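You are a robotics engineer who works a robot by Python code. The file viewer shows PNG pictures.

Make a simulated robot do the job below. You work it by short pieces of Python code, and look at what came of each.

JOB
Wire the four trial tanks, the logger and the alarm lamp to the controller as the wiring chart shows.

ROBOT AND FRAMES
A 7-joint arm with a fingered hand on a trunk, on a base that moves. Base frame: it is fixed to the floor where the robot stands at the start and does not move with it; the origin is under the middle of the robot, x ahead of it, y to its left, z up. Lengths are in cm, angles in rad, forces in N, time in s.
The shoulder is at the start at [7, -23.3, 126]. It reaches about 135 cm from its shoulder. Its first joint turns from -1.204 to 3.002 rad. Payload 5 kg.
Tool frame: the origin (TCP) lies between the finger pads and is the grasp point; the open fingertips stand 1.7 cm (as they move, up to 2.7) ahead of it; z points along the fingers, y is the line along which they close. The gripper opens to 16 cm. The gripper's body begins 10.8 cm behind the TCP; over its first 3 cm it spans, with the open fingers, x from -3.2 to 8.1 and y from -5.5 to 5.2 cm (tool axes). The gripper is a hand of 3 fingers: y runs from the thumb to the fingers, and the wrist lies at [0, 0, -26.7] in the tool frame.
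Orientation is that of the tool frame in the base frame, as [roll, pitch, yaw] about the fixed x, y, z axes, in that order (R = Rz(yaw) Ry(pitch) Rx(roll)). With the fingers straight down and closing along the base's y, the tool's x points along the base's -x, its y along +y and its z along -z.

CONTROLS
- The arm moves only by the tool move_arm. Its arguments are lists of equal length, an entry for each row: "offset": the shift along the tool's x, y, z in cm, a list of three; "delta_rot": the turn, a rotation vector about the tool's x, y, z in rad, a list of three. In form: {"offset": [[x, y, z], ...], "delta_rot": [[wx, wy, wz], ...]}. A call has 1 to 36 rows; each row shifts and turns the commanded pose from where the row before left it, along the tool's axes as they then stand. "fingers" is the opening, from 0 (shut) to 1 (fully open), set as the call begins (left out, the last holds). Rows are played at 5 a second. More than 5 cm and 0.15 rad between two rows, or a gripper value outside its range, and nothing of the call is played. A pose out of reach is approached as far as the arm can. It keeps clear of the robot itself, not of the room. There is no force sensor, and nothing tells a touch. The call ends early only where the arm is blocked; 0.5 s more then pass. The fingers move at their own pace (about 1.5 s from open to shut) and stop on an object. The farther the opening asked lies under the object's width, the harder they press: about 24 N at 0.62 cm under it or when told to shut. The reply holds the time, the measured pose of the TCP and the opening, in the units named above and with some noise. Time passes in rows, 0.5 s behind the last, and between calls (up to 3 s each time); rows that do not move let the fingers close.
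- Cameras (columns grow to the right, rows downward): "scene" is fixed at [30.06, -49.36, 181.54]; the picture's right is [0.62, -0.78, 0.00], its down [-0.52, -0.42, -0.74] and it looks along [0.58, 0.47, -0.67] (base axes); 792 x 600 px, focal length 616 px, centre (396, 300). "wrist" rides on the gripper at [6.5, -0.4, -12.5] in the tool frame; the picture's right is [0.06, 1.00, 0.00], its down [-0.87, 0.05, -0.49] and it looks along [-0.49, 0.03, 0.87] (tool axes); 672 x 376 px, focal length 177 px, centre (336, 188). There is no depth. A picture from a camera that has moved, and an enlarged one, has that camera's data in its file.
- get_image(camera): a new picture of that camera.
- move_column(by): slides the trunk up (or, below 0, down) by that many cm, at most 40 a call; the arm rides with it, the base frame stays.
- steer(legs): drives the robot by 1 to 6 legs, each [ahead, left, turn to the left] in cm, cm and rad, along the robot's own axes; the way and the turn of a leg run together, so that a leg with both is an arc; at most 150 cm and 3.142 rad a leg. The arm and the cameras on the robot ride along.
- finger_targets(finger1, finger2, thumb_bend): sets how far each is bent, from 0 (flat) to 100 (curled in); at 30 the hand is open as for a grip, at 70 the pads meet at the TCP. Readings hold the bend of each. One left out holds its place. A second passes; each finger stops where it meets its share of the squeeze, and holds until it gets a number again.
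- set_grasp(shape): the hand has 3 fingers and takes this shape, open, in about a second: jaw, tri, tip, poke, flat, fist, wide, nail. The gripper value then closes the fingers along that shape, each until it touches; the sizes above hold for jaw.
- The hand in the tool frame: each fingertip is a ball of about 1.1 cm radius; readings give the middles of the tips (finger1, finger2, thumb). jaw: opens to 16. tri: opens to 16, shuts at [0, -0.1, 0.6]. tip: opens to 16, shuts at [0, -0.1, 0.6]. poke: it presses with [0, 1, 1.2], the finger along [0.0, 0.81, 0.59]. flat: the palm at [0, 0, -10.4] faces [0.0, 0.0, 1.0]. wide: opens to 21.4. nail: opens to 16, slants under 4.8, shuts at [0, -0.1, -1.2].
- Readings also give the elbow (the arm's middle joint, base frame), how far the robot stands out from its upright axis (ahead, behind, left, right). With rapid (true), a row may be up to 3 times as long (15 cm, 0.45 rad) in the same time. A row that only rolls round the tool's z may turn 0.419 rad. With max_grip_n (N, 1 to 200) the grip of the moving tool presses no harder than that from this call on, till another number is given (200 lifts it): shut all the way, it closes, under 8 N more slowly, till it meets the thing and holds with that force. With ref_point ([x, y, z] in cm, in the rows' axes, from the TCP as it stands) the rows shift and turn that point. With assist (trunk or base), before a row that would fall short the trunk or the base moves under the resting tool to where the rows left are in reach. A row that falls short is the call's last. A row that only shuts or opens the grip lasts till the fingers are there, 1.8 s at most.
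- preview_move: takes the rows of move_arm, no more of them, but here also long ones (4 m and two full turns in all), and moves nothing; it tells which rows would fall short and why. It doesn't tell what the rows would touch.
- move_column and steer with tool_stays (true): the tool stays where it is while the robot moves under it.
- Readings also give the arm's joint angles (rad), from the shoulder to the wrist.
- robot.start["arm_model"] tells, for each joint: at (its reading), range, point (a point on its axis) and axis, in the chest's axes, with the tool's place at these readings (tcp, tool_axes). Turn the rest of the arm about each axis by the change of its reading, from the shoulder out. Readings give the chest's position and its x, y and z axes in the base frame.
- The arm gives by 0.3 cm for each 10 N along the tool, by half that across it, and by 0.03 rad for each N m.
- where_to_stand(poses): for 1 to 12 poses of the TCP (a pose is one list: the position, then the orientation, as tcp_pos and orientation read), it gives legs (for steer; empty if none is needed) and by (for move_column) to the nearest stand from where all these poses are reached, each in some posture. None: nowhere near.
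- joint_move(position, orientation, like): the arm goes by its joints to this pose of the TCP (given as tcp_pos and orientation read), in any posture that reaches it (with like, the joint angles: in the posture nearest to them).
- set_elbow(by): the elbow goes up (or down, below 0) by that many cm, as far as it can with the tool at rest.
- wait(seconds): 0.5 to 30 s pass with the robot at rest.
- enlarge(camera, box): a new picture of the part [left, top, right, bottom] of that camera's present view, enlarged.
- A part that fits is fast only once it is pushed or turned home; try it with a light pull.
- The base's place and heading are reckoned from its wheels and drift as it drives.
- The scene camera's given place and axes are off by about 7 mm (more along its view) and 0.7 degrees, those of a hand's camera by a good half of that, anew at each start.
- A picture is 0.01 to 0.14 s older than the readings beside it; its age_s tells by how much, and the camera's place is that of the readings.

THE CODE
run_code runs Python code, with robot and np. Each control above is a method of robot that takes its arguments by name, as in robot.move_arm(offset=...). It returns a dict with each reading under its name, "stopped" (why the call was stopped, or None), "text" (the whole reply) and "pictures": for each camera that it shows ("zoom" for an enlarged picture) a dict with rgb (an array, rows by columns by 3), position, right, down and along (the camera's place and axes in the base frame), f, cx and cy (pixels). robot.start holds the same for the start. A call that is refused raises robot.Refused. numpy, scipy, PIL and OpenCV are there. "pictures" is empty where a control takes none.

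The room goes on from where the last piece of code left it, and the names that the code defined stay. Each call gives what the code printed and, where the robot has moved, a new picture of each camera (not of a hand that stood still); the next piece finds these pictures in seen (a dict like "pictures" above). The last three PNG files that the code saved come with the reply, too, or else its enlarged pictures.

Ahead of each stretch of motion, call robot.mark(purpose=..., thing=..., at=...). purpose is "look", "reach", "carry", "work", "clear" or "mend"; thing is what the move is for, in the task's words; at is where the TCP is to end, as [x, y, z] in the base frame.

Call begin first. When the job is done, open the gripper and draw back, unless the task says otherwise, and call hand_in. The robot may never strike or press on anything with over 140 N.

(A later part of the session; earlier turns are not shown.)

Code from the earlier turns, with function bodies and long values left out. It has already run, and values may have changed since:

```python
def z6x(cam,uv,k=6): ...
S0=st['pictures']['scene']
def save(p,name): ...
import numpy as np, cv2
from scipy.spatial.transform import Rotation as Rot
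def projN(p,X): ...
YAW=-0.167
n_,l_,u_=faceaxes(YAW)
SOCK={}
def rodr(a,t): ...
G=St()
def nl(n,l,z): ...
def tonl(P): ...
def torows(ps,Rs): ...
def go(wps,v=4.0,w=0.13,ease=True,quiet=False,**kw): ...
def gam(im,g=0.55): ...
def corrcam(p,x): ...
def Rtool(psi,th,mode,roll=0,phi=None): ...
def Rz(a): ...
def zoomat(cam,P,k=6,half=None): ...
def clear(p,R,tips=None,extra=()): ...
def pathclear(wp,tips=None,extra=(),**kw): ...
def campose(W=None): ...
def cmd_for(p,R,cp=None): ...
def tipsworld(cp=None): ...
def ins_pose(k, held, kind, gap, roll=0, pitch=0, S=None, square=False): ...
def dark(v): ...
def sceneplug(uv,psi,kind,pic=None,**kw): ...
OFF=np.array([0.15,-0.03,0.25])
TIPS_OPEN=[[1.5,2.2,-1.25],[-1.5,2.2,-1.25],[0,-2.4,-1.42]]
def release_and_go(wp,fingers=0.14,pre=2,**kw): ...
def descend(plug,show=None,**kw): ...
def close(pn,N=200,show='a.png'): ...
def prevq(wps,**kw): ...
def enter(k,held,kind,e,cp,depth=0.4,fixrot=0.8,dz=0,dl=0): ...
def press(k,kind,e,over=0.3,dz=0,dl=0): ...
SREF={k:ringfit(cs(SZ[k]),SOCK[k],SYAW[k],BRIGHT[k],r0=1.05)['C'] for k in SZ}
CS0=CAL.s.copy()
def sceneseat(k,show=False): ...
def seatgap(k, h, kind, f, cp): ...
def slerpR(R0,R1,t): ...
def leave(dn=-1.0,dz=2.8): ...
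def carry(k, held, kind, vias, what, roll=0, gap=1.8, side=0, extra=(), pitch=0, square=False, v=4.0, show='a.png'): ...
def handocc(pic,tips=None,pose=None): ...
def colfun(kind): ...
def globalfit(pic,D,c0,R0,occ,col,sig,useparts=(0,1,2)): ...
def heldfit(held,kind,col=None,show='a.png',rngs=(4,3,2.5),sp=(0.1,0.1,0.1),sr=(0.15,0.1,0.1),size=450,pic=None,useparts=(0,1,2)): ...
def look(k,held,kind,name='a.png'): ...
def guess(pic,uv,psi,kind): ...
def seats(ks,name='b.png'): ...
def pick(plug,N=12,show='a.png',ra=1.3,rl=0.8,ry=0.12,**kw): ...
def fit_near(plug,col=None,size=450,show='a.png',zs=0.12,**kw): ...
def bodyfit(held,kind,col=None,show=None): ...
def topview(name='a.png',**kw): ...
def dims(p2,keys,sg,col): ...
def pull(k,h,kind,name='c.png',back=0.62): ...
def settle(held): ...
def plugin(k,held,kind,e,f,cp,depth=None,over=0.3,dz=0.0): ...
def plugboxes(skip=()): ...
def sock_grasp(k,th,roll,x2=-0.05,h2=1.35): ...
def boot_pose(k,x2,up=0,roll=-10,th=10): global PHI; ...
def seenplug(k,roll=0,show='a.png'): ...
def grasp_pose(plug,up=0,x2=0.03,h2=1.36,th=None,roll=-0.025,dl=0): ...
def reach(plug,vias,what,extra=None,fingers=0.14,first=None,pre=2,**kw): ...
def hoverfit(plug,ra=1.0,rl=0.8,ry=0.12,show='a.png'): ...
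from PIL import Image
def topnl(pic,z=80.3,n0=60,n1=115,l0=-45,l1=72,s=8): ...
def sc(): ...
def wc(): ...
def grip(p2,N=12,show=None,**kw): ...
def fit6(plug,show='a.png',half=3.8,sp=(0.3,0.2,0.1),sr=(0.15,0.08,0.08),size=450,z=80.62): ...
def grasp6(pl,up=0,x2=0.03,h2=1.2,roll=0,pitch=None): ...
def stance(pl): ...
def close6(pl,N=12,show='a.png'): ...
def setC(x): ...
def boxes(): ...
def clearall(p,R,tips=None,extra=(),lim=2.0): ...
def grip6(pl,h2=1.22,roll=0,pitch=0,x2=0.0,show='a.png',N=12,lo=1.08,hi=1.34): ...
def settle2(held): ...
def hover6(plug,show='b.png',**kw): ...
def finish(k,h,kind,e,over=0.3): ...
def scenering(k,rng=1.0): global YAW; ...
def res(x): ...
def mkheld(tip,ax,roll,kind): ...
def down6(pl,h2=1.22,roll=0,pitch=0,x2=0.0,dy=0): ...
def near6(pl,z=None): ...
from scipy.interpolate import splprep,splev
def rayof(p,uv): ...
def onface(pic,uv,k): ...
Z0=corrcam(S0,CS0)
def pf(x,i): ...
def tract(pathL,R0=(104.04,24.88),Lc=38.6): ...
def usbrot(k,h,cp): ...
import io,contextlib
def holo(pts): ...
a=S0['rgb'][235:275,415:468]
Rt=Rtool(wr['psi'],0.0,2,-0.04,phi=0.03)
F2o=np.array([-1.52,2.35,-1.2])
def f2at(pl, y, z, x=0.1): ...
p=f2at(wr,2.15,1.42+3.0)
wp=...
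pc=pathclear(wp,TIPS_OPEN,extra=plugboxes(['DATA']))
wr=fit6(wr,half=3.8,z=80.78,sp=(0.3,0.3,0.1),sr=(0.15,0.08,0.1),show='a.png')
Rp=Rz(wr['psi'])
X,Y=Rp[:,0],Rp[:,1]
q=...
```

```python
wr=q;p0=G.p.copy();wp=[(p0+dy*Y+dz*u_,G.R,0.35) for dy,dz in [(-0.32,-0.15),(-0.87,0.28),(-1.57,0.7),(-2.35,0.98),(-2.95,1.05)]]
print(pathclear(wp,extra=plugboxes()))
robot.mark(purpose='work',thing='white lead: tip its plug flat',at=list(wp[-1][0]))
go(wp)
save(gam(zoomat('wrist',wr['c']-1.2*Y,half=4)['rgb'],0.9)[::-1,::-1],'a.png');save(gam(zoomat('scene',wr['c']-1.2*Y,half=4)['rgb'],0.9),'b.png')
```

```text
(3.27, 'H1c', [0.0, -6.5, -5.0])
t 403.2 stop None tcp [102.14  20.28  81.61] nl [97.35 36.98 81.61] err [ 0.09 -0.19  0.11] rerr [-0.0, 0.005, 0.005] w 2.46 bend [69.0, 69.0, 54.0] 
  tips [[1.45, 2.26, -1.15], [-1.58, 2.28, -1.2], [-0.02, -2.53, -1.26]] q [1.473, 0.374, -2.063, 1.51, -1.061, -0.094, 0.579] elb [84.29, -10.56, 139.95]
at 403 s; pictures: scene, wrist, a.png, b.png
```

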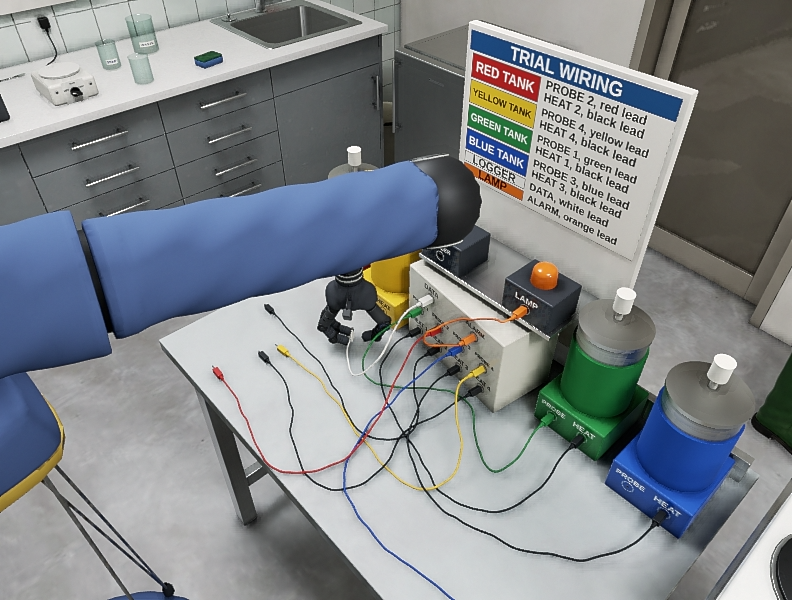

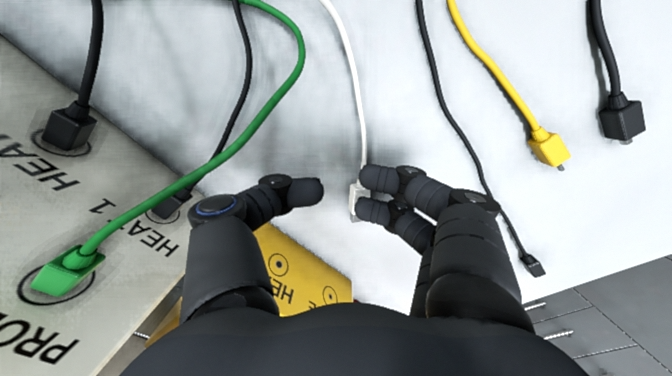

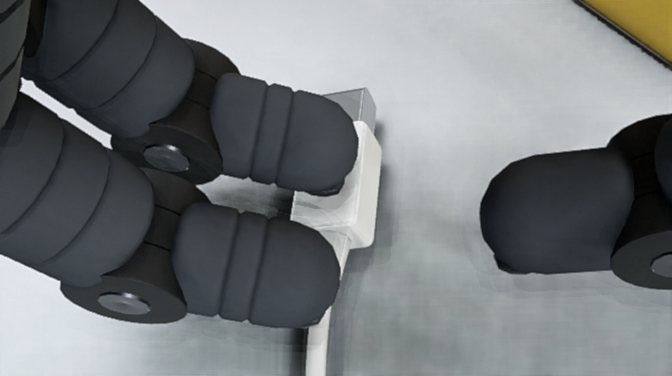

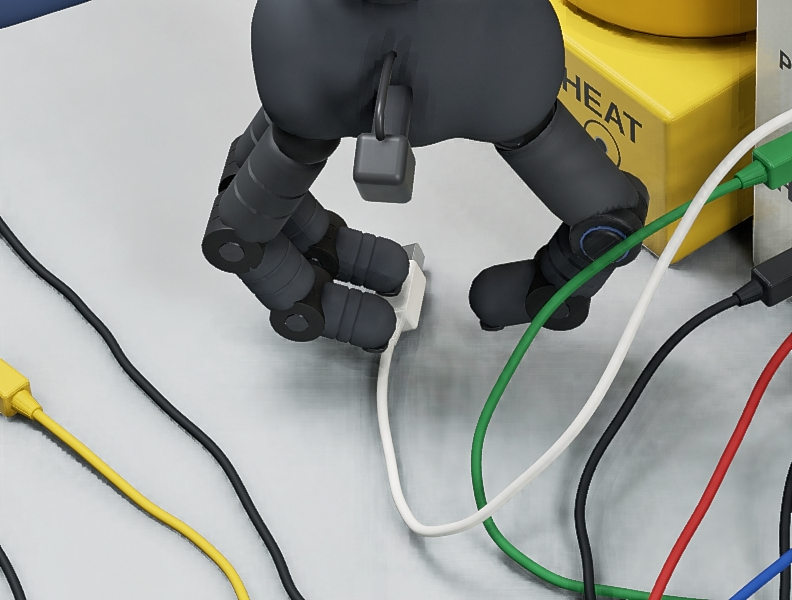

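```python
out=[]
for ro,dy in ((0,-1.4),(-0.25,-1.2),(-0.5,-1.0),(0,-1.1)):
    with contextlib.redirect_stdout(io.StringIO()):
        q=fit6(dict(wr,c=np.r_[(wr['c']+dy*Y)[:2],80.75],R=Rz(0.56)@rodr([1,0,0],ro)),half=3.5,z=80.75,sp=(0.25,0.25,0.12),sr=(0.12,0.05,0.08),show='b.png',size=380)
    out.append((G.info['rms'],G.info['n'],q,np.array(Image.open('b.png'))));print(ro,G.info['n'],'%.2f'%G.info['rms'],tonl(q['c']),Rot.from_matrix(q['R']).as_euler('xyz').round(2),((tipsworld()-q['c'])@Rz(q['psi'])).round(2).tolist())
out.sort(key=lambda x:x[0]/x[1]);save(np.hstack([o[3] for o in out[:3]]),'b.png');wf=out[0][2]
```

```text
0 95 0.35 [97.01 39.54 81.12] [-0.29  0.06  0.59] [[-2.97, 0.49, 1.54], [0.06, 0.44, 1.58], [-1.63, -4.33, 1.82]]
-0.25 98 0.36 [97.02 39.55 81.1 ] [-0.3   0.06  0.59] [[-2.99, 0.49, 1.56], [0.04, 0.43, 1.6], [-1.64, -4.33, 1.84]]
-0.5 97 0.36 [97.02 39.55 81.1 ] [-0.3   0.06  0.59] [[-2.98, 0.49, 1.55], [0.05, 0.43, 1.6], [-1.63, -4.33, 1.84]]
0 96 0.35 [97.02 39.54 81.13] [-0.28  0.06  0.59] [[-2.98, 0.49, 1.53], [0.05, 0.44, 1.57], [-1.61, -4.33, 1.81]]
at 403 s; pictures: b.png
```

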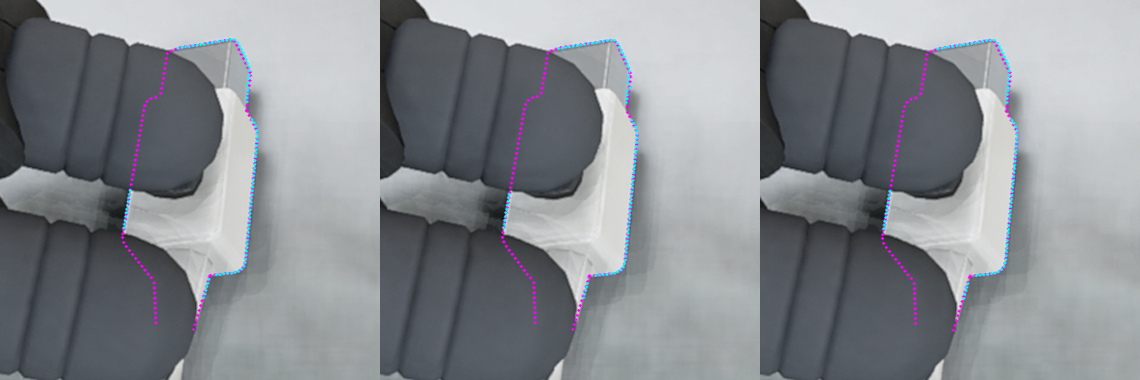

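```python
p0=G.p.copy();wp=[(p0-0.45*Y-0.08*u_,G.R,0.3),(p0-0.75*Y-0.36*u_,G.R,0.25)]
robot.mark(purpose='work',thing='white lead: press its plug flat',at=list(wp[-1][0]))
go(wp)
def multifit(pl,starts,z=80.8,show='b.png',half=3.5):
    out=[]
    for ro,dy in starts:
        with contextlib.redirect_stdout(io.StringIO()):
            q=fit6(dict(pl,c=np.r_[(pl['c']+dy*Rz(pl['psi'])[:,1])[:2],z],R=Rz(pl['psi'])@rodr([1,0,0],ro)),half=half,z=z,sp=(0.25,0.25,0.12),sr=(0.12,0.05,0.08),show='b.png',size=380)
        out.append((G.info['rms'],G.info['n'],q,np.array(Image.open('b.png'))));print(ro,G.info['n'],'%.2f'%G.info['rms'],tonl(q['c']),Rot.from_matrix(q['R']).as_euler('xyz').round(2),((tipsworld()-q['c'])@Rz(q['psi'])).round(2).tolist())
    out.sort(key=lambda x:x[0]/x[1]);save(out[0][3],show);return out[0][2]
wf=multifit(wf,((0,-0.2),(-0.2,-0.1),(0,-0.5)),show='a.png')
```

```text
t 404.8 stop None tcp [102.48  19.75  81.26] nl [97.77 36.51 81.26] err [ 0.02 -0.1   0.12] rerr [-0.0, 0.005, 0.005] w 2.46 bend [69.0, 69.0, 54.0] 
  tips [[1.45, 2.26, -1.15], [-1.58, 2.28, -1.2], [-0.02, -2.53, -1.26]] q [1.47, 0.377, -2.065, 1.497, -1.056, -0.093, 0.565] elb [84.14, -10.94, 139.94]
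0 71 0.28 [97.35 39.26 80.83] [-0.02  0.05  0.59] [[-3.04, 0.01, 1.58], [-0.01, -0.05, 1.62], [-1.7, -4.81, 1.87]]
-0.2 71 0.27 [97.35 39.26 80.83] [-0.02  0.04  0.59] [[-3.04, 0.01, 1.57], [-0.01, -0.05, 1.62], [-1.7, -4.81, 1.86]]
0 71 0.29 [97.35 39.26 80.83] [-0.02  0.04  0.59] [[-3.04, 0.01, 1.58], [-0.01, -0.05, 1.62], [-1.7, -4.81, 1.87]]
at 405 s; pictures: scene, wrist, b.png, a.png
```

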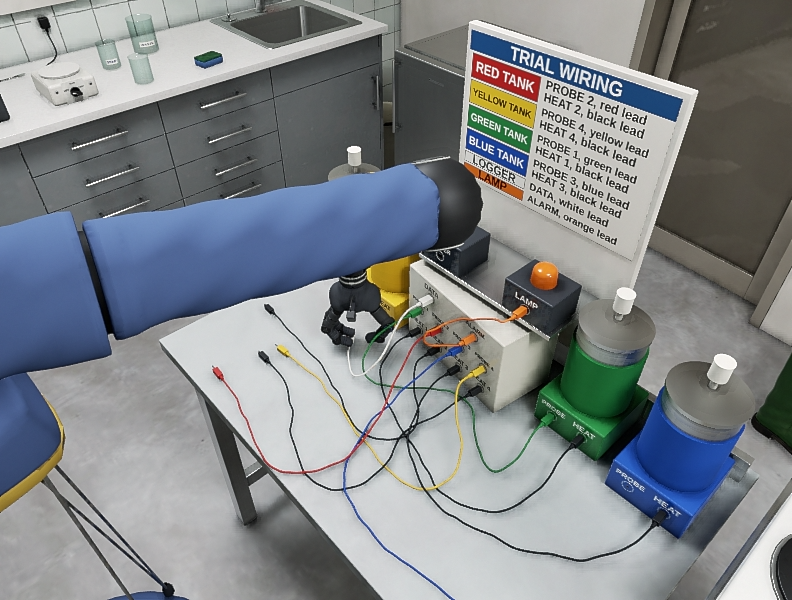

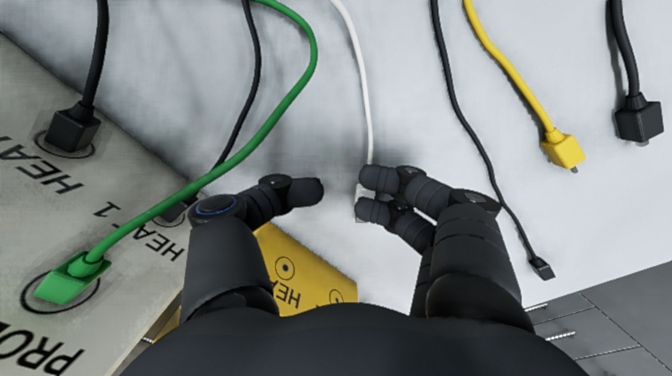

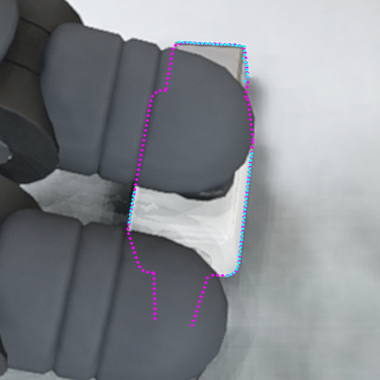

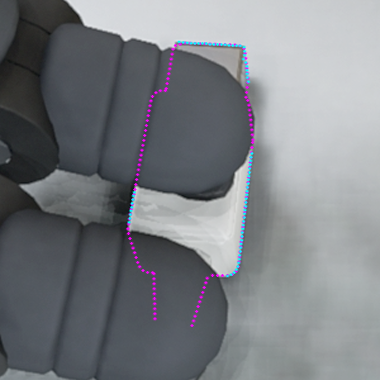

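```python
go([(G.p+0.55*u_,G.R,0.25)])
wg=multifit(wf,((0,0),(-0.2,0.15),(-0.4,0.3)),z=80.9)
```

```text
t 406.1 stop None tcp [102.49  19.73  81.86] nl [97.78 36.49 81.86] err [ 0.03 -0.12  0.17] rerr [-0.0, 0.005, 0.005] w 2.46 bend [69.0, 69.0, 54.0] 
  tips [[1.45, 2.26, -1.15], [-1.58, 2.28, -1.2], [-0.02, -2.53, -1.26]] q [1.477, 0.38, -2.061, 1.504, -1.063, -0.091, 0.569] elb [84.2, -11.09, 140.07]
0 41 0.30 [97.13 39.62 81.2 ] [-0.35  0.05  0.59] [[-3.06, -0.4, 1.78], [-0.03, -0.45, 1.82], [-1.7, -5.22, 2.07]]
-0.2 40 0.27 [97.13 39.62 81.18] [-0.37  0.04  0.58] [[-3.06, -0.41, 1.8], [-0.03, -0.45, 1.84], [-1.69, -5.22, 2.08]]
-0.4 41 0.31 [97.09 39.58 81.18] [-0.4   0.01  0.57] [[-2.99, -0.45, 1.8], [0.04, -0.45, 1.84], [-1.57, -5.24, 2.08]]
at 406 s; pictures: scene, wrist, b.png
```

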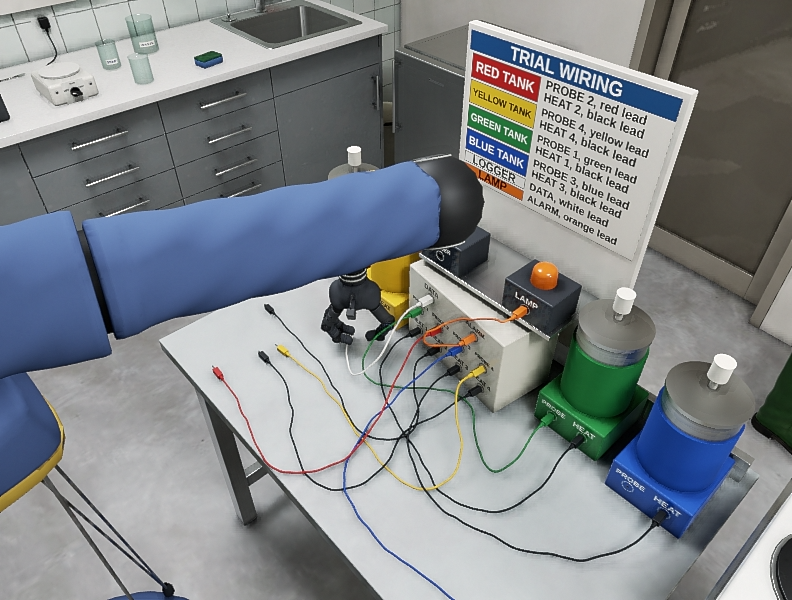

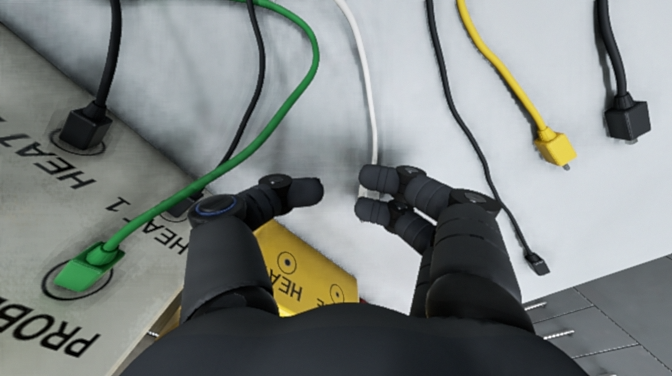

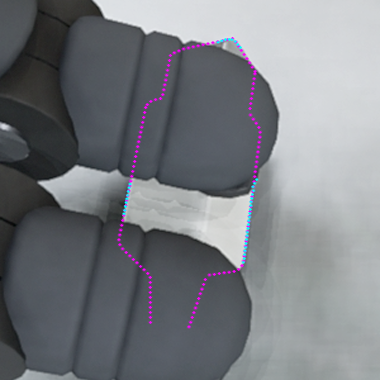

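```python
from scipy.optimize import minimize
def rod(A,ta,B,tb,Lr=34.0,lg=4.5,N=24,free=False):
    # A,B ends, ta/tb tangents (B's tangent points into the plug); returns points
    ds=Lr/N;A,B,ta,tb=[np.array(v,float) for v in(A,B,ta,tb)]
    def pts(x):
        T=np.c_[np.cos(x[:N])*np.cos(x[N:]),np.sin(x[:N])*np.cos(x[N:]),np.sin(x[N:])];return T,np.vstack([A,A+np.cumsum(T,0)*ds])
    def E(x):
        T,P=pts(x);TT=np.vstack([ta,T]+([] if free else [tb]))
        return 0.5*(np.diff(TT,axis=0)**2).sum()/ds+P[1:,2].sum()*ds/lg**3+2*((P[-1]-B)**2).sum()+2*(np.minimum(P[:,2]-80.25,0)**2).sum()
    a0=np.arctan2(ta[1],ta[0])%(2*np.pi);a1=np.arctan2(tb[1],tb[0])
    x=minimize(E,np.r_[np.linspace(a0,a1,N),-0.5*np.sin(np.linspace(0,np.pi,N))],method='BFGS').x;T,P=pts(x)
    up=np.array([0,0,1.]);TT=np.vstack([ta,T]+([] if free else [tb]))
    for a,b in zip(TT[:-1],TT[1:]):
        c=np.cross(a,b);up=Rot.from_rotvec(c/max(np.linalg.norm(c),1e-9)*np.arctan2(np.linalg.norm(c),a@b)).apply(up)
    left=np.cross([0,0,1.],TT[-1]);left/=np.linalg.norm(left)
    return P,np.degrees(np.arctan2(up@left,up[2])),np.degrees(np.arctan2(T[-1][1],T[-1][0]))
A=tonl(SOCK['DATA'])+[-3.8,0.45,0];ta=[-0.993,0.12,0]
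Zs=sc();im=gam(Zs['rgb'][270:400,300:460],0.9);im=cv2.resize(im,None,fx=5,fy=5,interpolation=cv2.INTER_CUBIC)
for c,ps in [((97.2,39.4),43),((95,46),70),((95,50),85),((95,52),95),((94,53),100),((94,54.5),100),((96,54),90),((93,52),110)]:
    tb=np.array([np.cos(np.radians(ps)),np.sin(np.radians(ps)),0]);B=np.r_[c,80.62]-2.4*tb
    P,tw,_=rod(A,ta,B,tb);P2,tw2,a2=rod(A,ta,B,tb,free=True);print(c,ps,'twist %.0f'%tw,'free end: heading %.0f twist %.0f'%(a2,tw2),'end err %.2f'%np.linalg.norm(P[-1]-B),'nmin %.1f'%P[:,0].min())
    if ps in(43,100):
        for q in P: u,v=(projN(Zs,nl(*q))-[300,270])*5;cv2.circle(im,(int(u),int(v)),2,(255,0,255) if ps==43 else (0,0,255),-1)
save(im,'a.png')
```

```text
(97.2, 39.4) 43 twist 16 free end: heading 170 twist 118 end err 0.01 nmin 92.2
(95, 46) 70 twist 43 free end: heading 105 twist 60 end err 0.01 nmin 93.6
(95, 50) 85 twist 49 free end: heading 108 twist 55 end err 0.02 nmin 94.8
(95, 52) 95 twist 46 free end: heading 106 twist 48 end err 0.03 nmin 95.2
(94, 53) 100 twist 39 free end: heading 108 twist 40 end err 0.04 nmin 94.4
(94, 54.5) 100 twist 34 free end: heading 108 twist 34 end err 0.06 nmin 94.4
(96, 54) 90 twist 39 free end: heading 105 twist 41 end err 0.05 nmin 96.0
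(93, 52) 110 twist 42 free end: heading 110 twist 42 end err 0.03 nmin 93.8
at 406 s; pictures: a.png
```

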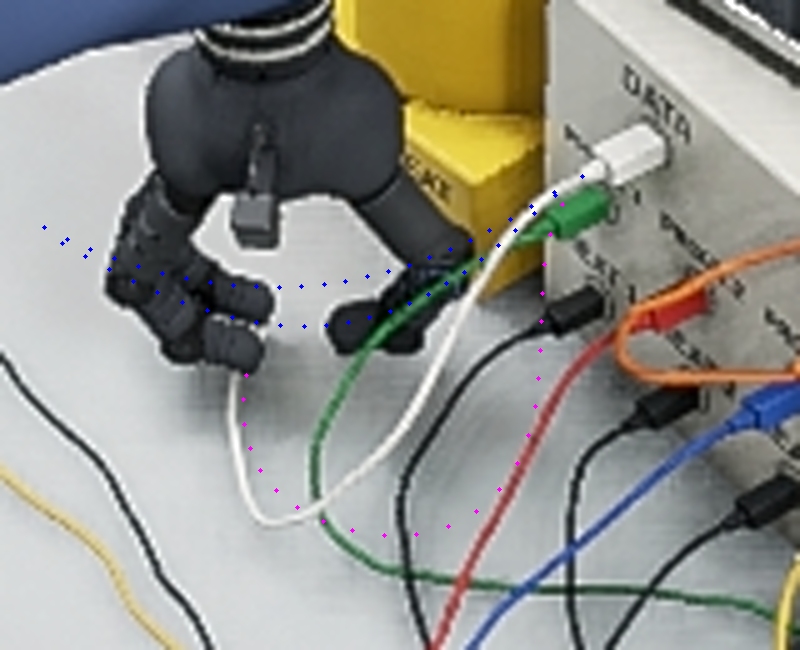

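```python
im=cv2.resize(gam(Zs['rgb'][270:400,300:460],0.9),None,fx=5,fy=5,interpolation=cv2.INTER_CUBIC)
for lg,colr in((7,(255,0,255)),(11,(0,0,255))):
  print('lg',lg)
  for c,ps in [((97.2,39.4),43),((95,46),70),((95,50),85),((94,53),100),((94,54.5),100),((91,52),120),((97,53),75),((98,52),60)]:
    tb=np.array([np.cos(np.radians(ps)),np.sin(np.radians(ps)),0]);B=np.r_[c,80.62]-2.4*tb
    P,tw,_=rod(A,ta,B,tb,lg=lg);P2,tw2,a2=rod(A,ta,B,tb,lg=lg,free=True);print(c,ps,'twist %.0f'%tw,'free end: heading %.0f twist %.0f'%(a2,tw2),'end err %.2f'%np.linalg.norm(P[-1]-B),'nmin %.1f'%P[:,0].min())
    if ps in(43,):
        for q in P: u,v=(projN(Zs,nl(*q))-[300,270])*5;cv2.circle(im,(int(u),int(v)),2,colr,-1)
save(im,'a.png')
```

```text
lg 7
(97.2, 39.4) 43 twist 57 free end: heading 61 twist 65 end err 0.01 nmin 91.3
(95, 46) 70 twist 55 free end: heading 86 twist 62 end err 0.01 nmin 93.0
(95, 50) 85 twist 53 free end: heading 97 twist 57 end err 0.01 nmin 94.7
(94, 53) 100 twist 41 free end: heading 103 twist 41 end err 0.01 nmin 94.4
(94, 54.5) 100 twist 34 free end: heading 104 twist 34 end err 0.02 nmin 94.4
(91, 52) 120 twist 38 free end: heading 109 twist 37 end err 0.01 nmin 92.2
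(97, 53) 75 twist 44 free end: heading 98 twist 47 end err 0.01 nmin 96.1
(98, 52) 60 twist 45 free end: heading 96 twist 52 end err 0.01 nmin 95.8
lg 11
(97.2, 39.4) 43 twist 86 free end: heading 57 twist 89 end err 0.01 nmin 89.8
(95, 46) 70 twist 65 free end: heading 75 twist 66 end err 0.00 nmin 91.8
(95, 50) 85 twist 55 free end: heading 83 twist 55 end err 0.00 nmin 94.0
(94, 53) 100 twist 40 free end: heading 92 twist 41 end err 0.00 nmin 94.4
(94, 54.5) 100 twist 31 free end: heading 98 twist 32 end err 0.01 nmin 94.4
(91, 52) 120 twist 37 free end: heading 98 twist 38 end err 0.00 nmin 92.2
(97, 53) 75 twist 45 free end: heading 86 twist 45 end err 0.00 nmin 95.5
(98, 52) 60 twist 48 free end: heading 83 twist 50 end err 0.00 nmin 94.8
at 406 s; pictures: a.png
```

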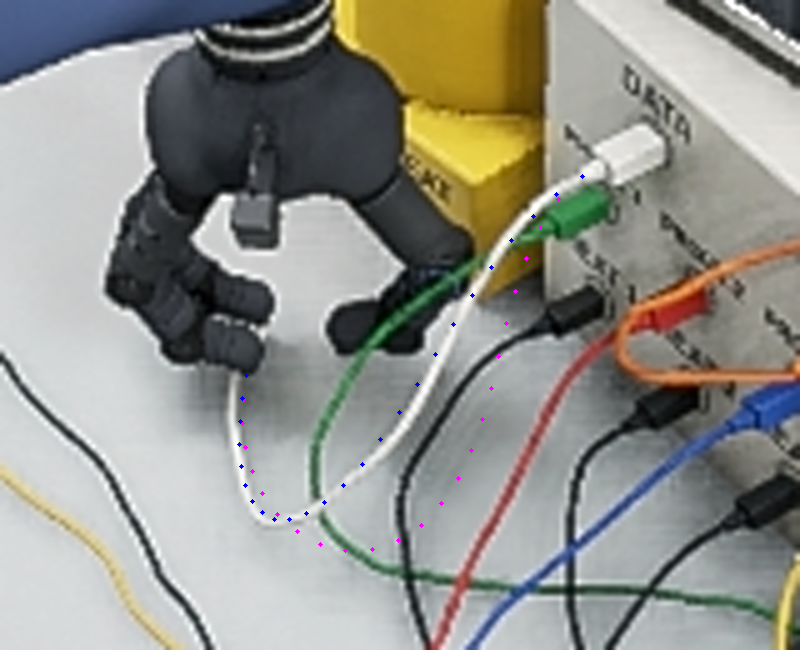

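```python
Zt=corrcam(robot.enlarge(camera='scene',box=[345,170,465,261])['pictures']['zoom'],CS0)
a=S0['rgb'][170:330,340:460];im=cv2.resize(a,None,fx=5,fy=5,interpolation=cv2.INTER_CUBIC)
cy=(tonl(SOCK['YP'])+tonl(SOCK['YH']))/2+[7.3,0,0];print(cy)
for zz in (88.2,102,106.5):
    for t in np.linspace(0,2*np.pi,50): u,v=(projN(Z0,nl(cy[0]+5.9*np.cos(t),cy[1]+5.9*np.sin(t),zz))-[340,170])*5;cv2.circle(im,(int(u),int(v)),1,(255,0,255),-1)
save(im,'a.png')
TS=[[1.5,1.05,-1.2],[-1.5,1.28,-1.15],[0,-1.55,-1.3]]
def heldstand(th,r):
    # plug standing, as gripped with the hand rolled by r and leaning back by th
    R=Rtool(0,th,2,r);f2=np.array([-0.1,1.0,1.82]);c=np.array(TS[1])-R.T@f2
    return c,R.T@rodr([1,0,0],np.pi/2)
for th in (0.25,0.33,0.4):
  for r_ in (0.35,0.45):
    hh=heldstand(th,r_);P=ins_pose('LOG',hh,'usb',-1.3,square=True)
    R=Rtool(0,th,2,r_)
    print(th,r_,'tips in plug frame',((np.array(TS)-hh[0])@R.T).round(2).tolist(),tonl(P[1][:,2]),{k:v[0] for k,v in clearall(*P,TS,extra=plugboxes(),lim=2.5).items()})
hh=heldstand(0.33,0.4);p,R=ins_pose('LOG',hh,'usb',-1.3,square=True)
off,rot=torows([p],[R]);print(robot.preview_move(offset=off,delta_rot=rot)['text'])
print(robot.start['arm_model'] if 'arm_model' in robot.start else '')
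```

```text
[113.86  41.93  84.01]
0.25 0.35 tips in plug frame [[-2.96, 0.63, 0.96], [-0.1, 1.0, 1.82], [-1.19, -1.79, 0.67]] [ 0.25 -0.91 -0.33] {'Ycyl': -0.22, 'shelf': 0.38, 'log': 0.37, 'C': -0.25}
0.25 0.45 tips in plug frame [[-2.96, 0.71, 0.93], [-0.1, 1.0, 1.82], [-1.19, -1.66, 0.4]] [ 0.25 -0.87 -0.42] {'Ycyl': -0.19, 'shelf': 0.4, 'log': 0.37, 'C': 0.14}
0.33 0.35 tips in plug frame [[-2.9, 0.7, 0.75], [-0.1, 1.0, 1.82], [-1.18, -1.76, 0.59]] [ 0.32 -0.89 -0.32] {'Ycyl': 0.65, 'shelf': 0.39, 'log': 0.37, 'C': -0.08}
0.33 0.45 tips in plug frame [[-2.9, 0.81, 0.72], [-0.1, 1.0, 1.82], [-1.18, -1.62, 0.32]] [ 0.32 -0.85 -0.41] {'Ycyl': 0.66, 'shelf': 0.43, 'log': 0.37, 'C': 0.25}
0.4 0.35 tips in plug frame [[-2.83, 0.77, 0.57], [-0.1, 1.0, 1.82], [-1.16, -1.73, 0.52]] [ 0.39 -0.87 -0.32] {'Ycyl': 1.36, 'shelf': 0.41, 'log': 0.37, 'C': 0.07}
0.4 0.45 tips in plug frame [[-2.83, 0.9, 0.55], [-0.1, 1.0, 1.82], [-1.16, -1.59, 0.25]] [ 0.39 -0.83 -0.4 ] {'Ycyl': 1.35, 'shelf': 0.44, 'log': 0.37, 'C': 0.35}
would fall short: row 1 (row 1: joint 3, 5 at its end (1 is at the shoulder); short by 6.4 cm and 0.297 rad; no clear posture reaches the last pose from here; it does with the base -14.1 cm ahead and 14.1 to the left; it does with the tool turned by [-0.035, 0.192, -0.489] rad about the base axes; with assist the robot looks for a place from which the rows are in reach)
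fingertips at the last pose, as now bent (base frame): [[109.7, 8.6, 103.5], [112.6, 9.1, 103.5], [111.5, 7.2, 108.0]]
{'at': [2.16037, -0.20054, -1.52489, 1.60902, -1.46084, 0.56985, 1.85528], 'range': [[-1.15192, 2.96706], [-0.40143, 2.56563], [-2.56563, 2.56563], [0.03491, 2.51327], [-1.46608, 1.46608], [-2.00713, 2.00713], [-3.00197, 3.00197]], 'point': [[6.5, -14.52, 0.08], [6.5, -23.31, 0.08], [20.19, -19.96, 9.32], [51.4, -8.43, 30.58], [45.04, 33.63, 28.64], [49.97, 35.05, 20.74], [50.01, 35.05, 15.24]], 'axis': [[0.0, -1.0, 0.0001], [0.5593, -0.0001, -0.829], [0.8124, 0.1992, 0.5481], [-0.5511, -0.045, 0.8332], [0.8045, 0.2364, 0.5449], [-0.2807, 0.9598, -0.0021], [0.0068, -0.0002, -1.0]], 'slides': [False, False, False, False, False, False, False], 'tcp': [50.15, 35.05, -5.93], 'tool_axes': [[-1.0, 0.0, -0.0068], [0.0, 1.0, -0.0002], [0.0068, -0.0002, -1.0]]}
at 406 s; pictures: scene, wrist, a.png
```

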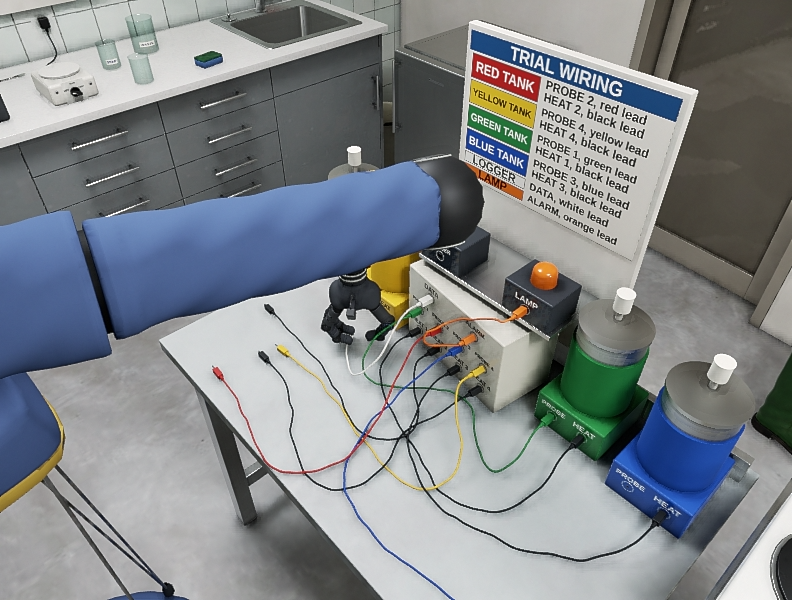

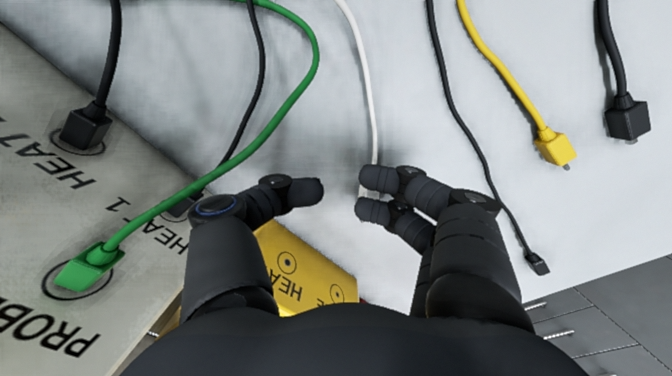

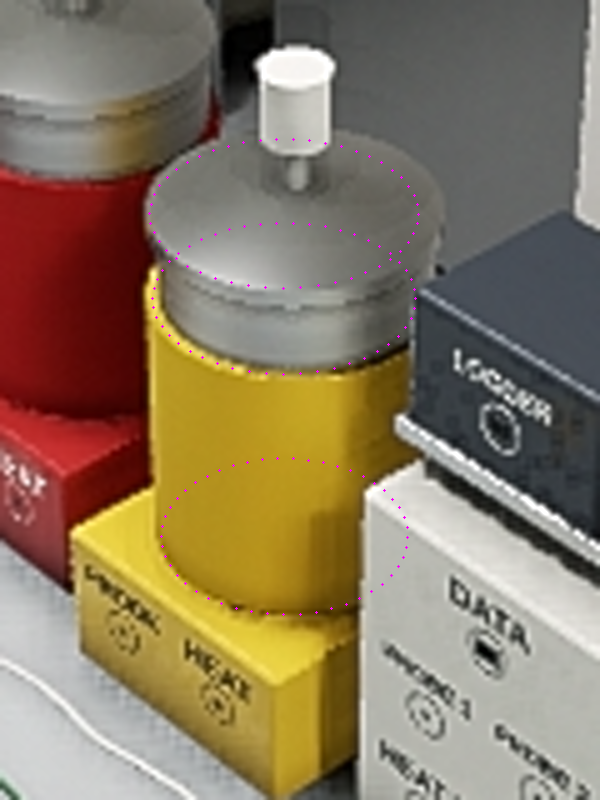

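```python
def rodF(c,ps,lg=11,Lr=34.0):
    tb=np.array([np.cos(np.radians(ps)),np.sin(np.radians(ps)),0]);B=np.r_[c,80.62]-2.4*tb
    P,tw,_=rod(A,ta,B,tb,lg=lg,Lr=Lr);F=4*(P[-1]-B)*lg**3;t=(P[-1]-P[-2]);t/=np.linalg.norm(t);M=np.cross(t,tb)/(Lr/24)*lg**3
    return tw,F,M
for c,ps in [((97.2,39.4),43),((92,46),90),((92,50),100),((91,52),105),((93,52),95),((93,53.5),98),((94,54.5),98),((88,48),115),((100,38),20),((100,36),0),((102,38),0)]:
    tw,F,M=rodF(c,ps);print(c,ps,'twist %.0f'%tw,'F',F.round(0),'M',M.round(0))
def heldmir(th,r):
    R=Rtool(0,th,2,-r);tt=np.array([-1.15,-1.15,1.75]);c=np.array(TS[2])-R.T@tt
    return c,R.T@rodr([1,0,0],-np.pi/2)
for th in (0.15,0.25):
  for r_ in (0.3,0.45):
    hh=heldmir(th,r_);P=ins_pose('LOG',hh,'usb',-1.3,square=True);R=Rtool(0,th,2,-r_)
    print(th,r_,((np.array(TS)-hh[0])@R.T).round(2).tolist(),tonl(P[1][:,2]),{k:v[0] for k,v in clearall(*P,TS,extra=plugboxes(),lim=2.5).items()})
off,rot=torows([P[0]],[P[1]]);print(robot.preview_move(offset=off,delta_rot=rot)['text'][:300])
hh=mkheld([-3.7,-0.25,0.65],[-0.977,-0.05,0.21],-0.3,'usb');P=ins_pose('LOG',hh,'usb',-1.3,square=True);print({k:v[0] for k,v in clearall(*P,TS,extra=plugboxes(),lim=2.5).items()})
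off,rot=torows([P[0]],[P[1]]);print(robot.preview_move(offset=off,delta_rot=rot)['text'][:300])
```

```text
(97.2, 39.4) 43 twist 86 F [ -0.  13. -24.] M [-20.  21. -29.]
(92, 46) 90 twist 62 F [ -6.  11. -21.] M [-39.   0.  24.]
(92, 50) 100 twist 50 F [ -4.   3. -15.] M [-7. -1. 28.]
(91, 52) 105 twist 37 F [  1. -12.  -5.] M [36. 10. 14.]
(93, 52) 95 twist 42 F [-1. -8. -8.] M [26.  2.  1.]
(93, 53.5) 98 twist 34 F [  5. -27.   4.] M [65.  9. -9.]
(94, 54.5) 98 twist 31 F [  9. -48.  16.] M [ 93.  13. -12.]
(88, 48) 115 twist 47 F [ -7.   6. -17.] M [-18.  -8.  43.]
(100, 38) 20 twist 93 F [  4.  11. -24.] M [ -6.  15. -58.]
(100, 36) 0 twist 99 F [  7.   8. -23.] M [  0.  -8. -92.]
(102, 38) 0 twist 92 F [  7.   7. -21.] M [  0.   0. -96.]
0.15 0.3 [[-2.96, 1.0, 0.69], [-0.05, 1.73, 0.87], [-1.15, -1.15, 1.75]] [ 0.15  0.94 -0.29] {'shelf': 0.47, 'log': 0.32, 'lamp': 0.47, 'C': -0.56, 'LAMP': 1.23, 'LAMPc': 0.97}
0.15 0.45 [[-2.96, 0.82, 0.38], [-0.05, 1.57, 0.45], [-1.15, -1.15, 1.75]] [ 0.15  0.89 -0.43] {'shelf': 0.47, 'log': 0.32, 'lamp': 0.47, 'C': 0.21}
0.25 0.3 [[-2.92, 0.95, 0.52], [-0.06, 1.76, 0.98], [-1.15, -1.15, 1.75]] [ 0.25  0.93 -0.29] {'shelf': 0.68, 'log': 0.33, 'lamp': 2.2, 'C': -0.56, 'LAMP': 2.21, 'LAMPc': 1.38}
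0.25 0.45 [[-2.92, 0.74, 0.22], [-0.06, 1.62, 0.55], [-1.15, -1.15, 1.75]] [ 0.25  0.87 -0.42] {'shelf': 0.68, 'log': 0.33, 'lamp': 2.2, 'C': 0.2}
every row is in reach
fingertips at the last pose, as now bent (base frame): [[109.5, 7.8, 107.2], [112.3, 6.8, 107.9], [111.1, 4.9, 103.4]]
{'log': 0.21}
every row is in reach
fingertips at the last pose, as now bent (base frame): [[109.9, 9.3, 106.7], [112.8, 8.8, 107.4], [110.8, 4.5, 105.8]]
at 406 s; pictures: scene, wrist
```

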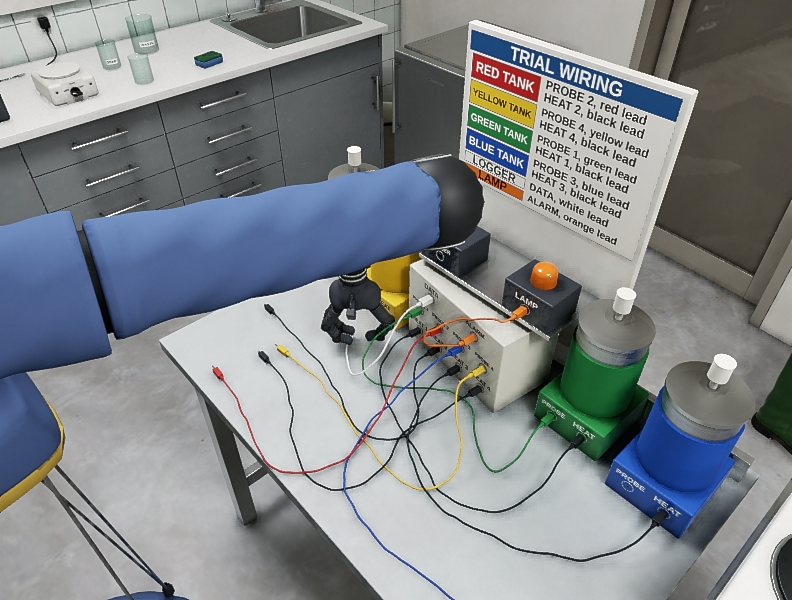

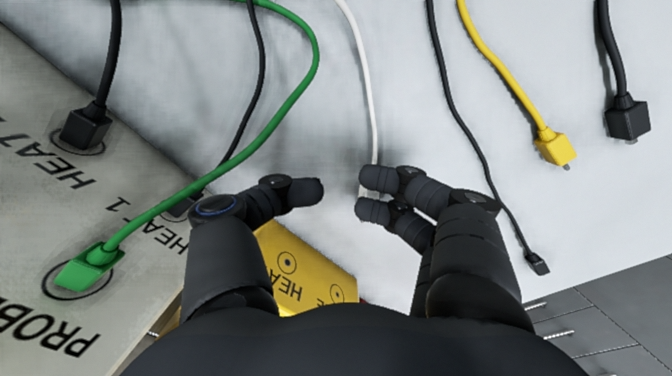

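```python
robot.mark(purpose='mend',thing='white lead: move its plug to where the cord is not twisted',at=list(G.p+3.5*Y-1.4*u_))
go([(G.p+0.9*Y+0.35*u_,G.R,0.7),(G.p+3.5*Y+0.3*u_,G.R,1.0)])
ws=multifit(wr,((-1.57,0),(-1.57,-0.3),(-1.57,0.3)),z=80.95)
```

```text
t 407.8 stop None tcp [100.53  22.76  82.24] nl [95.35 39.15 82.24] err [-0.01 -0.01  0.25] rerr [-0.001, 0.002, 0.006] w 2.46 bend [69.0, 69.0, 54.0] 
  tips [[1.45, 2.26, -1.15], [-1.58, 2.28, -1.2], [-0.02, -2.53, -1.26]] q [1.482, 0.353, -2.058, 1.546, -1.075, -0.106, 0.634] elb [84.65, -9.7, 140.3]
-1.57 169 0.36 [96.27 40.39 81.05] [-1.57  0.01  0.59] [[-2.88, 2.03, 2.25], [0.15, 1.96, 2.3], [-1.55, -2.8, 2.55]]
-1.57 170 0.36 [96.27 40.39 81.06] [-1.57  0.01  0.59] [[-2.88, 2.03, 2.25], [0.15, 1.96, 2.3], [-1.55, -2.8, 2.55]]
-1.57 169 0.36 [96.27 40.39 81.05] [-1.57  0.01  0.59] [[-2.89, 2.03, 2.26], [0.14, 1.96, 2.31], [-1.56, -2.8, 2.56]]
at 408 s; pictures: scene, wrist, b.png
```

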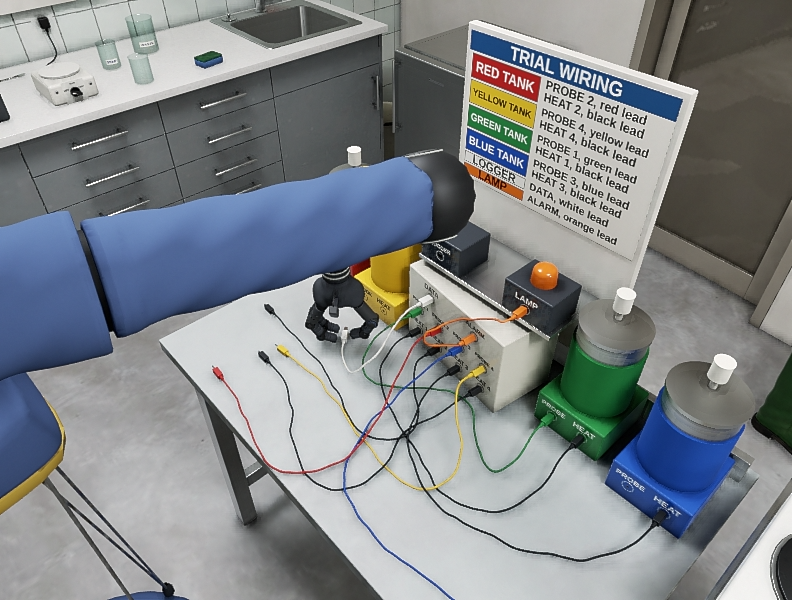

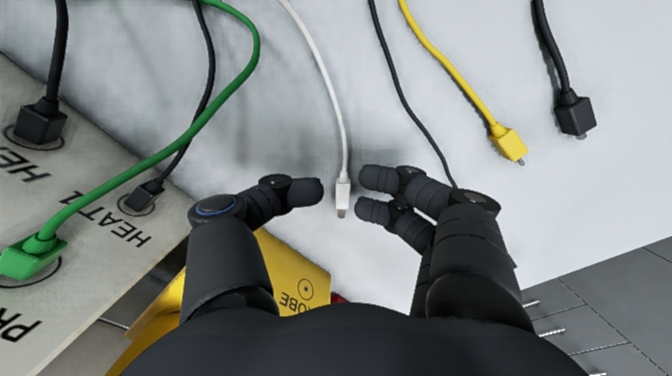

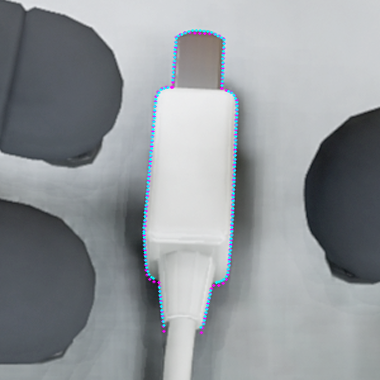

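```python
p,R=grasp_pose(ws,x2=0.35,h2=0.85,th=0.05,roll=-0.03);T=cmd_for(p,R)
go([(T[0]+0.7*u_,T[1],0.7),(T[0],T[1],0.5)],w=0.06,quiet=True)
ws2=multifit(ws,((-1.57,0),),z=80.95)
S=(tipsworld()-ws2['c'])@Rz(ws2['psi']);assert 0.5<S[1][2]<1.1 and abs(S[1][1]+S[2][1])<0.9
held=close6(ws2)
```

```text
-1.57 160 0.31 [96.5  40.49 80.82] [-1.58 -0.01  0.59] [[-2.86, 2.06, 0.76], [0.13, 2.51, 0.95], [-0.74, -2.47, 1.09]]
t 410.6 bend [74.0, 73.0, 59.0] tips [[1.5, 1.19, -1.07], [-1.54, 1.3, -1.26], [0.02, -1.64, -1.4]] w 0.61
held shift [-0.02, -0.02, 0.02] rot [-0.049, 0.008, 0.005] n 125 rms 0.38 tip [-3.67 -0.53 -0.08] axis [-0.988, -0.147, 0.05] f2,th [[0.23, -1.12, 1.45], [-0.88, -1.08, -1.69]]
at 411 s; pictures: scene, wrist, b.png, a.png
```

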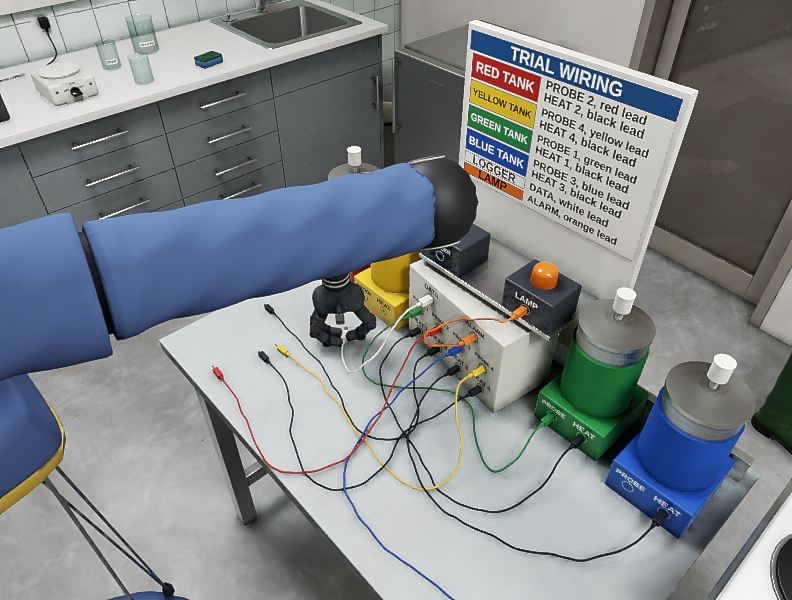

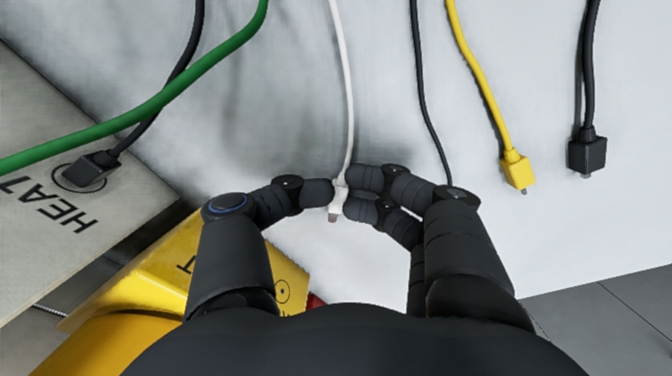

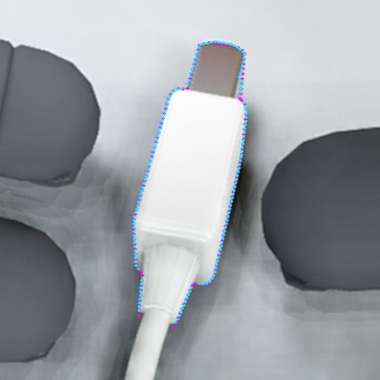

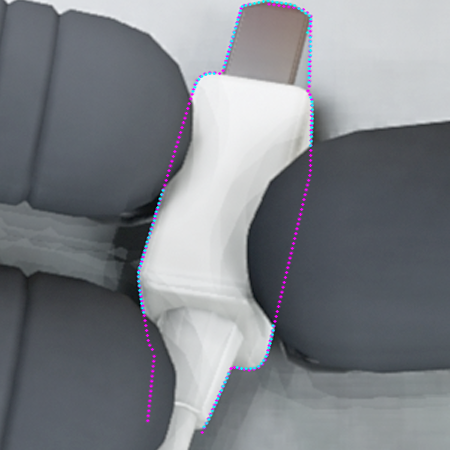

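```python
cp=campose();c0=cp[0]+cp[1]@held[0];psi1=YAW+np.radians(96);X1=Rz(psi1)[:,0]
W=rodr(X1,0.17)@Rz(psi1-ws2['psi']);R1=W@G.R
C1=nl(93.5,52.3,c0[2]+0.3);p1=C1+W@(G.p-c0)
wp=[(G.p+1.3*u_,G.R,1.0),((G.p+p1)/2+2.0*u_,slerpR(G.R,R1,0.5),2.2),(p1+1.0*u_-0.8*l_,slerpR(G.R,R1,0.95),1.6),(p1,R1,0.6)]
pc=pathclear(wp,extra=plugboxes());print(pc,clear(p1,R1,[[1.5,3.1,-1.2],[-1.5,3.1,-1.2],[0,-3.3,-1.4]]));assert pc[0]>0.8 and prevq(wp)
robot.mark(purpose='mend',thing='white lead: move its plug to where the cord is not twisted',at=list(p1))
go(wp)
held=heldfit(held,'usb',show='a.png',sp=(0.1,0.1,0.15),sr=(0.2,0.08,0.08),size=400);cp=campose()
print(tonl(cp[0]+cp[1]@held[0]),Rot.from_matrix(cp[1]@held[1]).as_euler('xyz'),tipsworld()[:,2])
save(gam(robot.enlarge(camera='scene',box=[290,270,450,391])['pictures']['zoom']['rgb'],0.9),'b.png')
```

```text
(4.3, 'Y', [0.0, -6.0, -5.0]) (4.99, 'Y', [0.0, -6.8, -5.0])
t 413.8 stop None tcp [100.64  34.96  81.05] nl [93.43 51.2  81.05] err [0.05 0.04 0.29] rerr [0.004, -0.0, 0.001] w 0.41 bend [74.0, 73.0, 59.0] 
  tips [[1.5, 1.19, -1.07], [-1.53, 1.33, -1.11], [-0.01, -1.57, -1.32]] q [1.52, 0.131, -2.189, 1.353, -0.93, 0.22, -0.379] elb [86.94, 2.39, 141.32]
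held shift [-0.02, 0.06, 0.02] rot [-0.006, -0.012, 0.022] n 119 rms 0.39 tip [-3.65 -0.48  0.05] axis [-0.988, -0.136, 0.073] f2,th [[0.24, -1.05, 1.46], [-0.89, -1.04, -1.63]]
[93.37 52.26 81.21] [-1.47  0.02  1.51] [82.11 82.39 82.11]
at 414 s; pictures: scene, wrist, a.png, b.png
```

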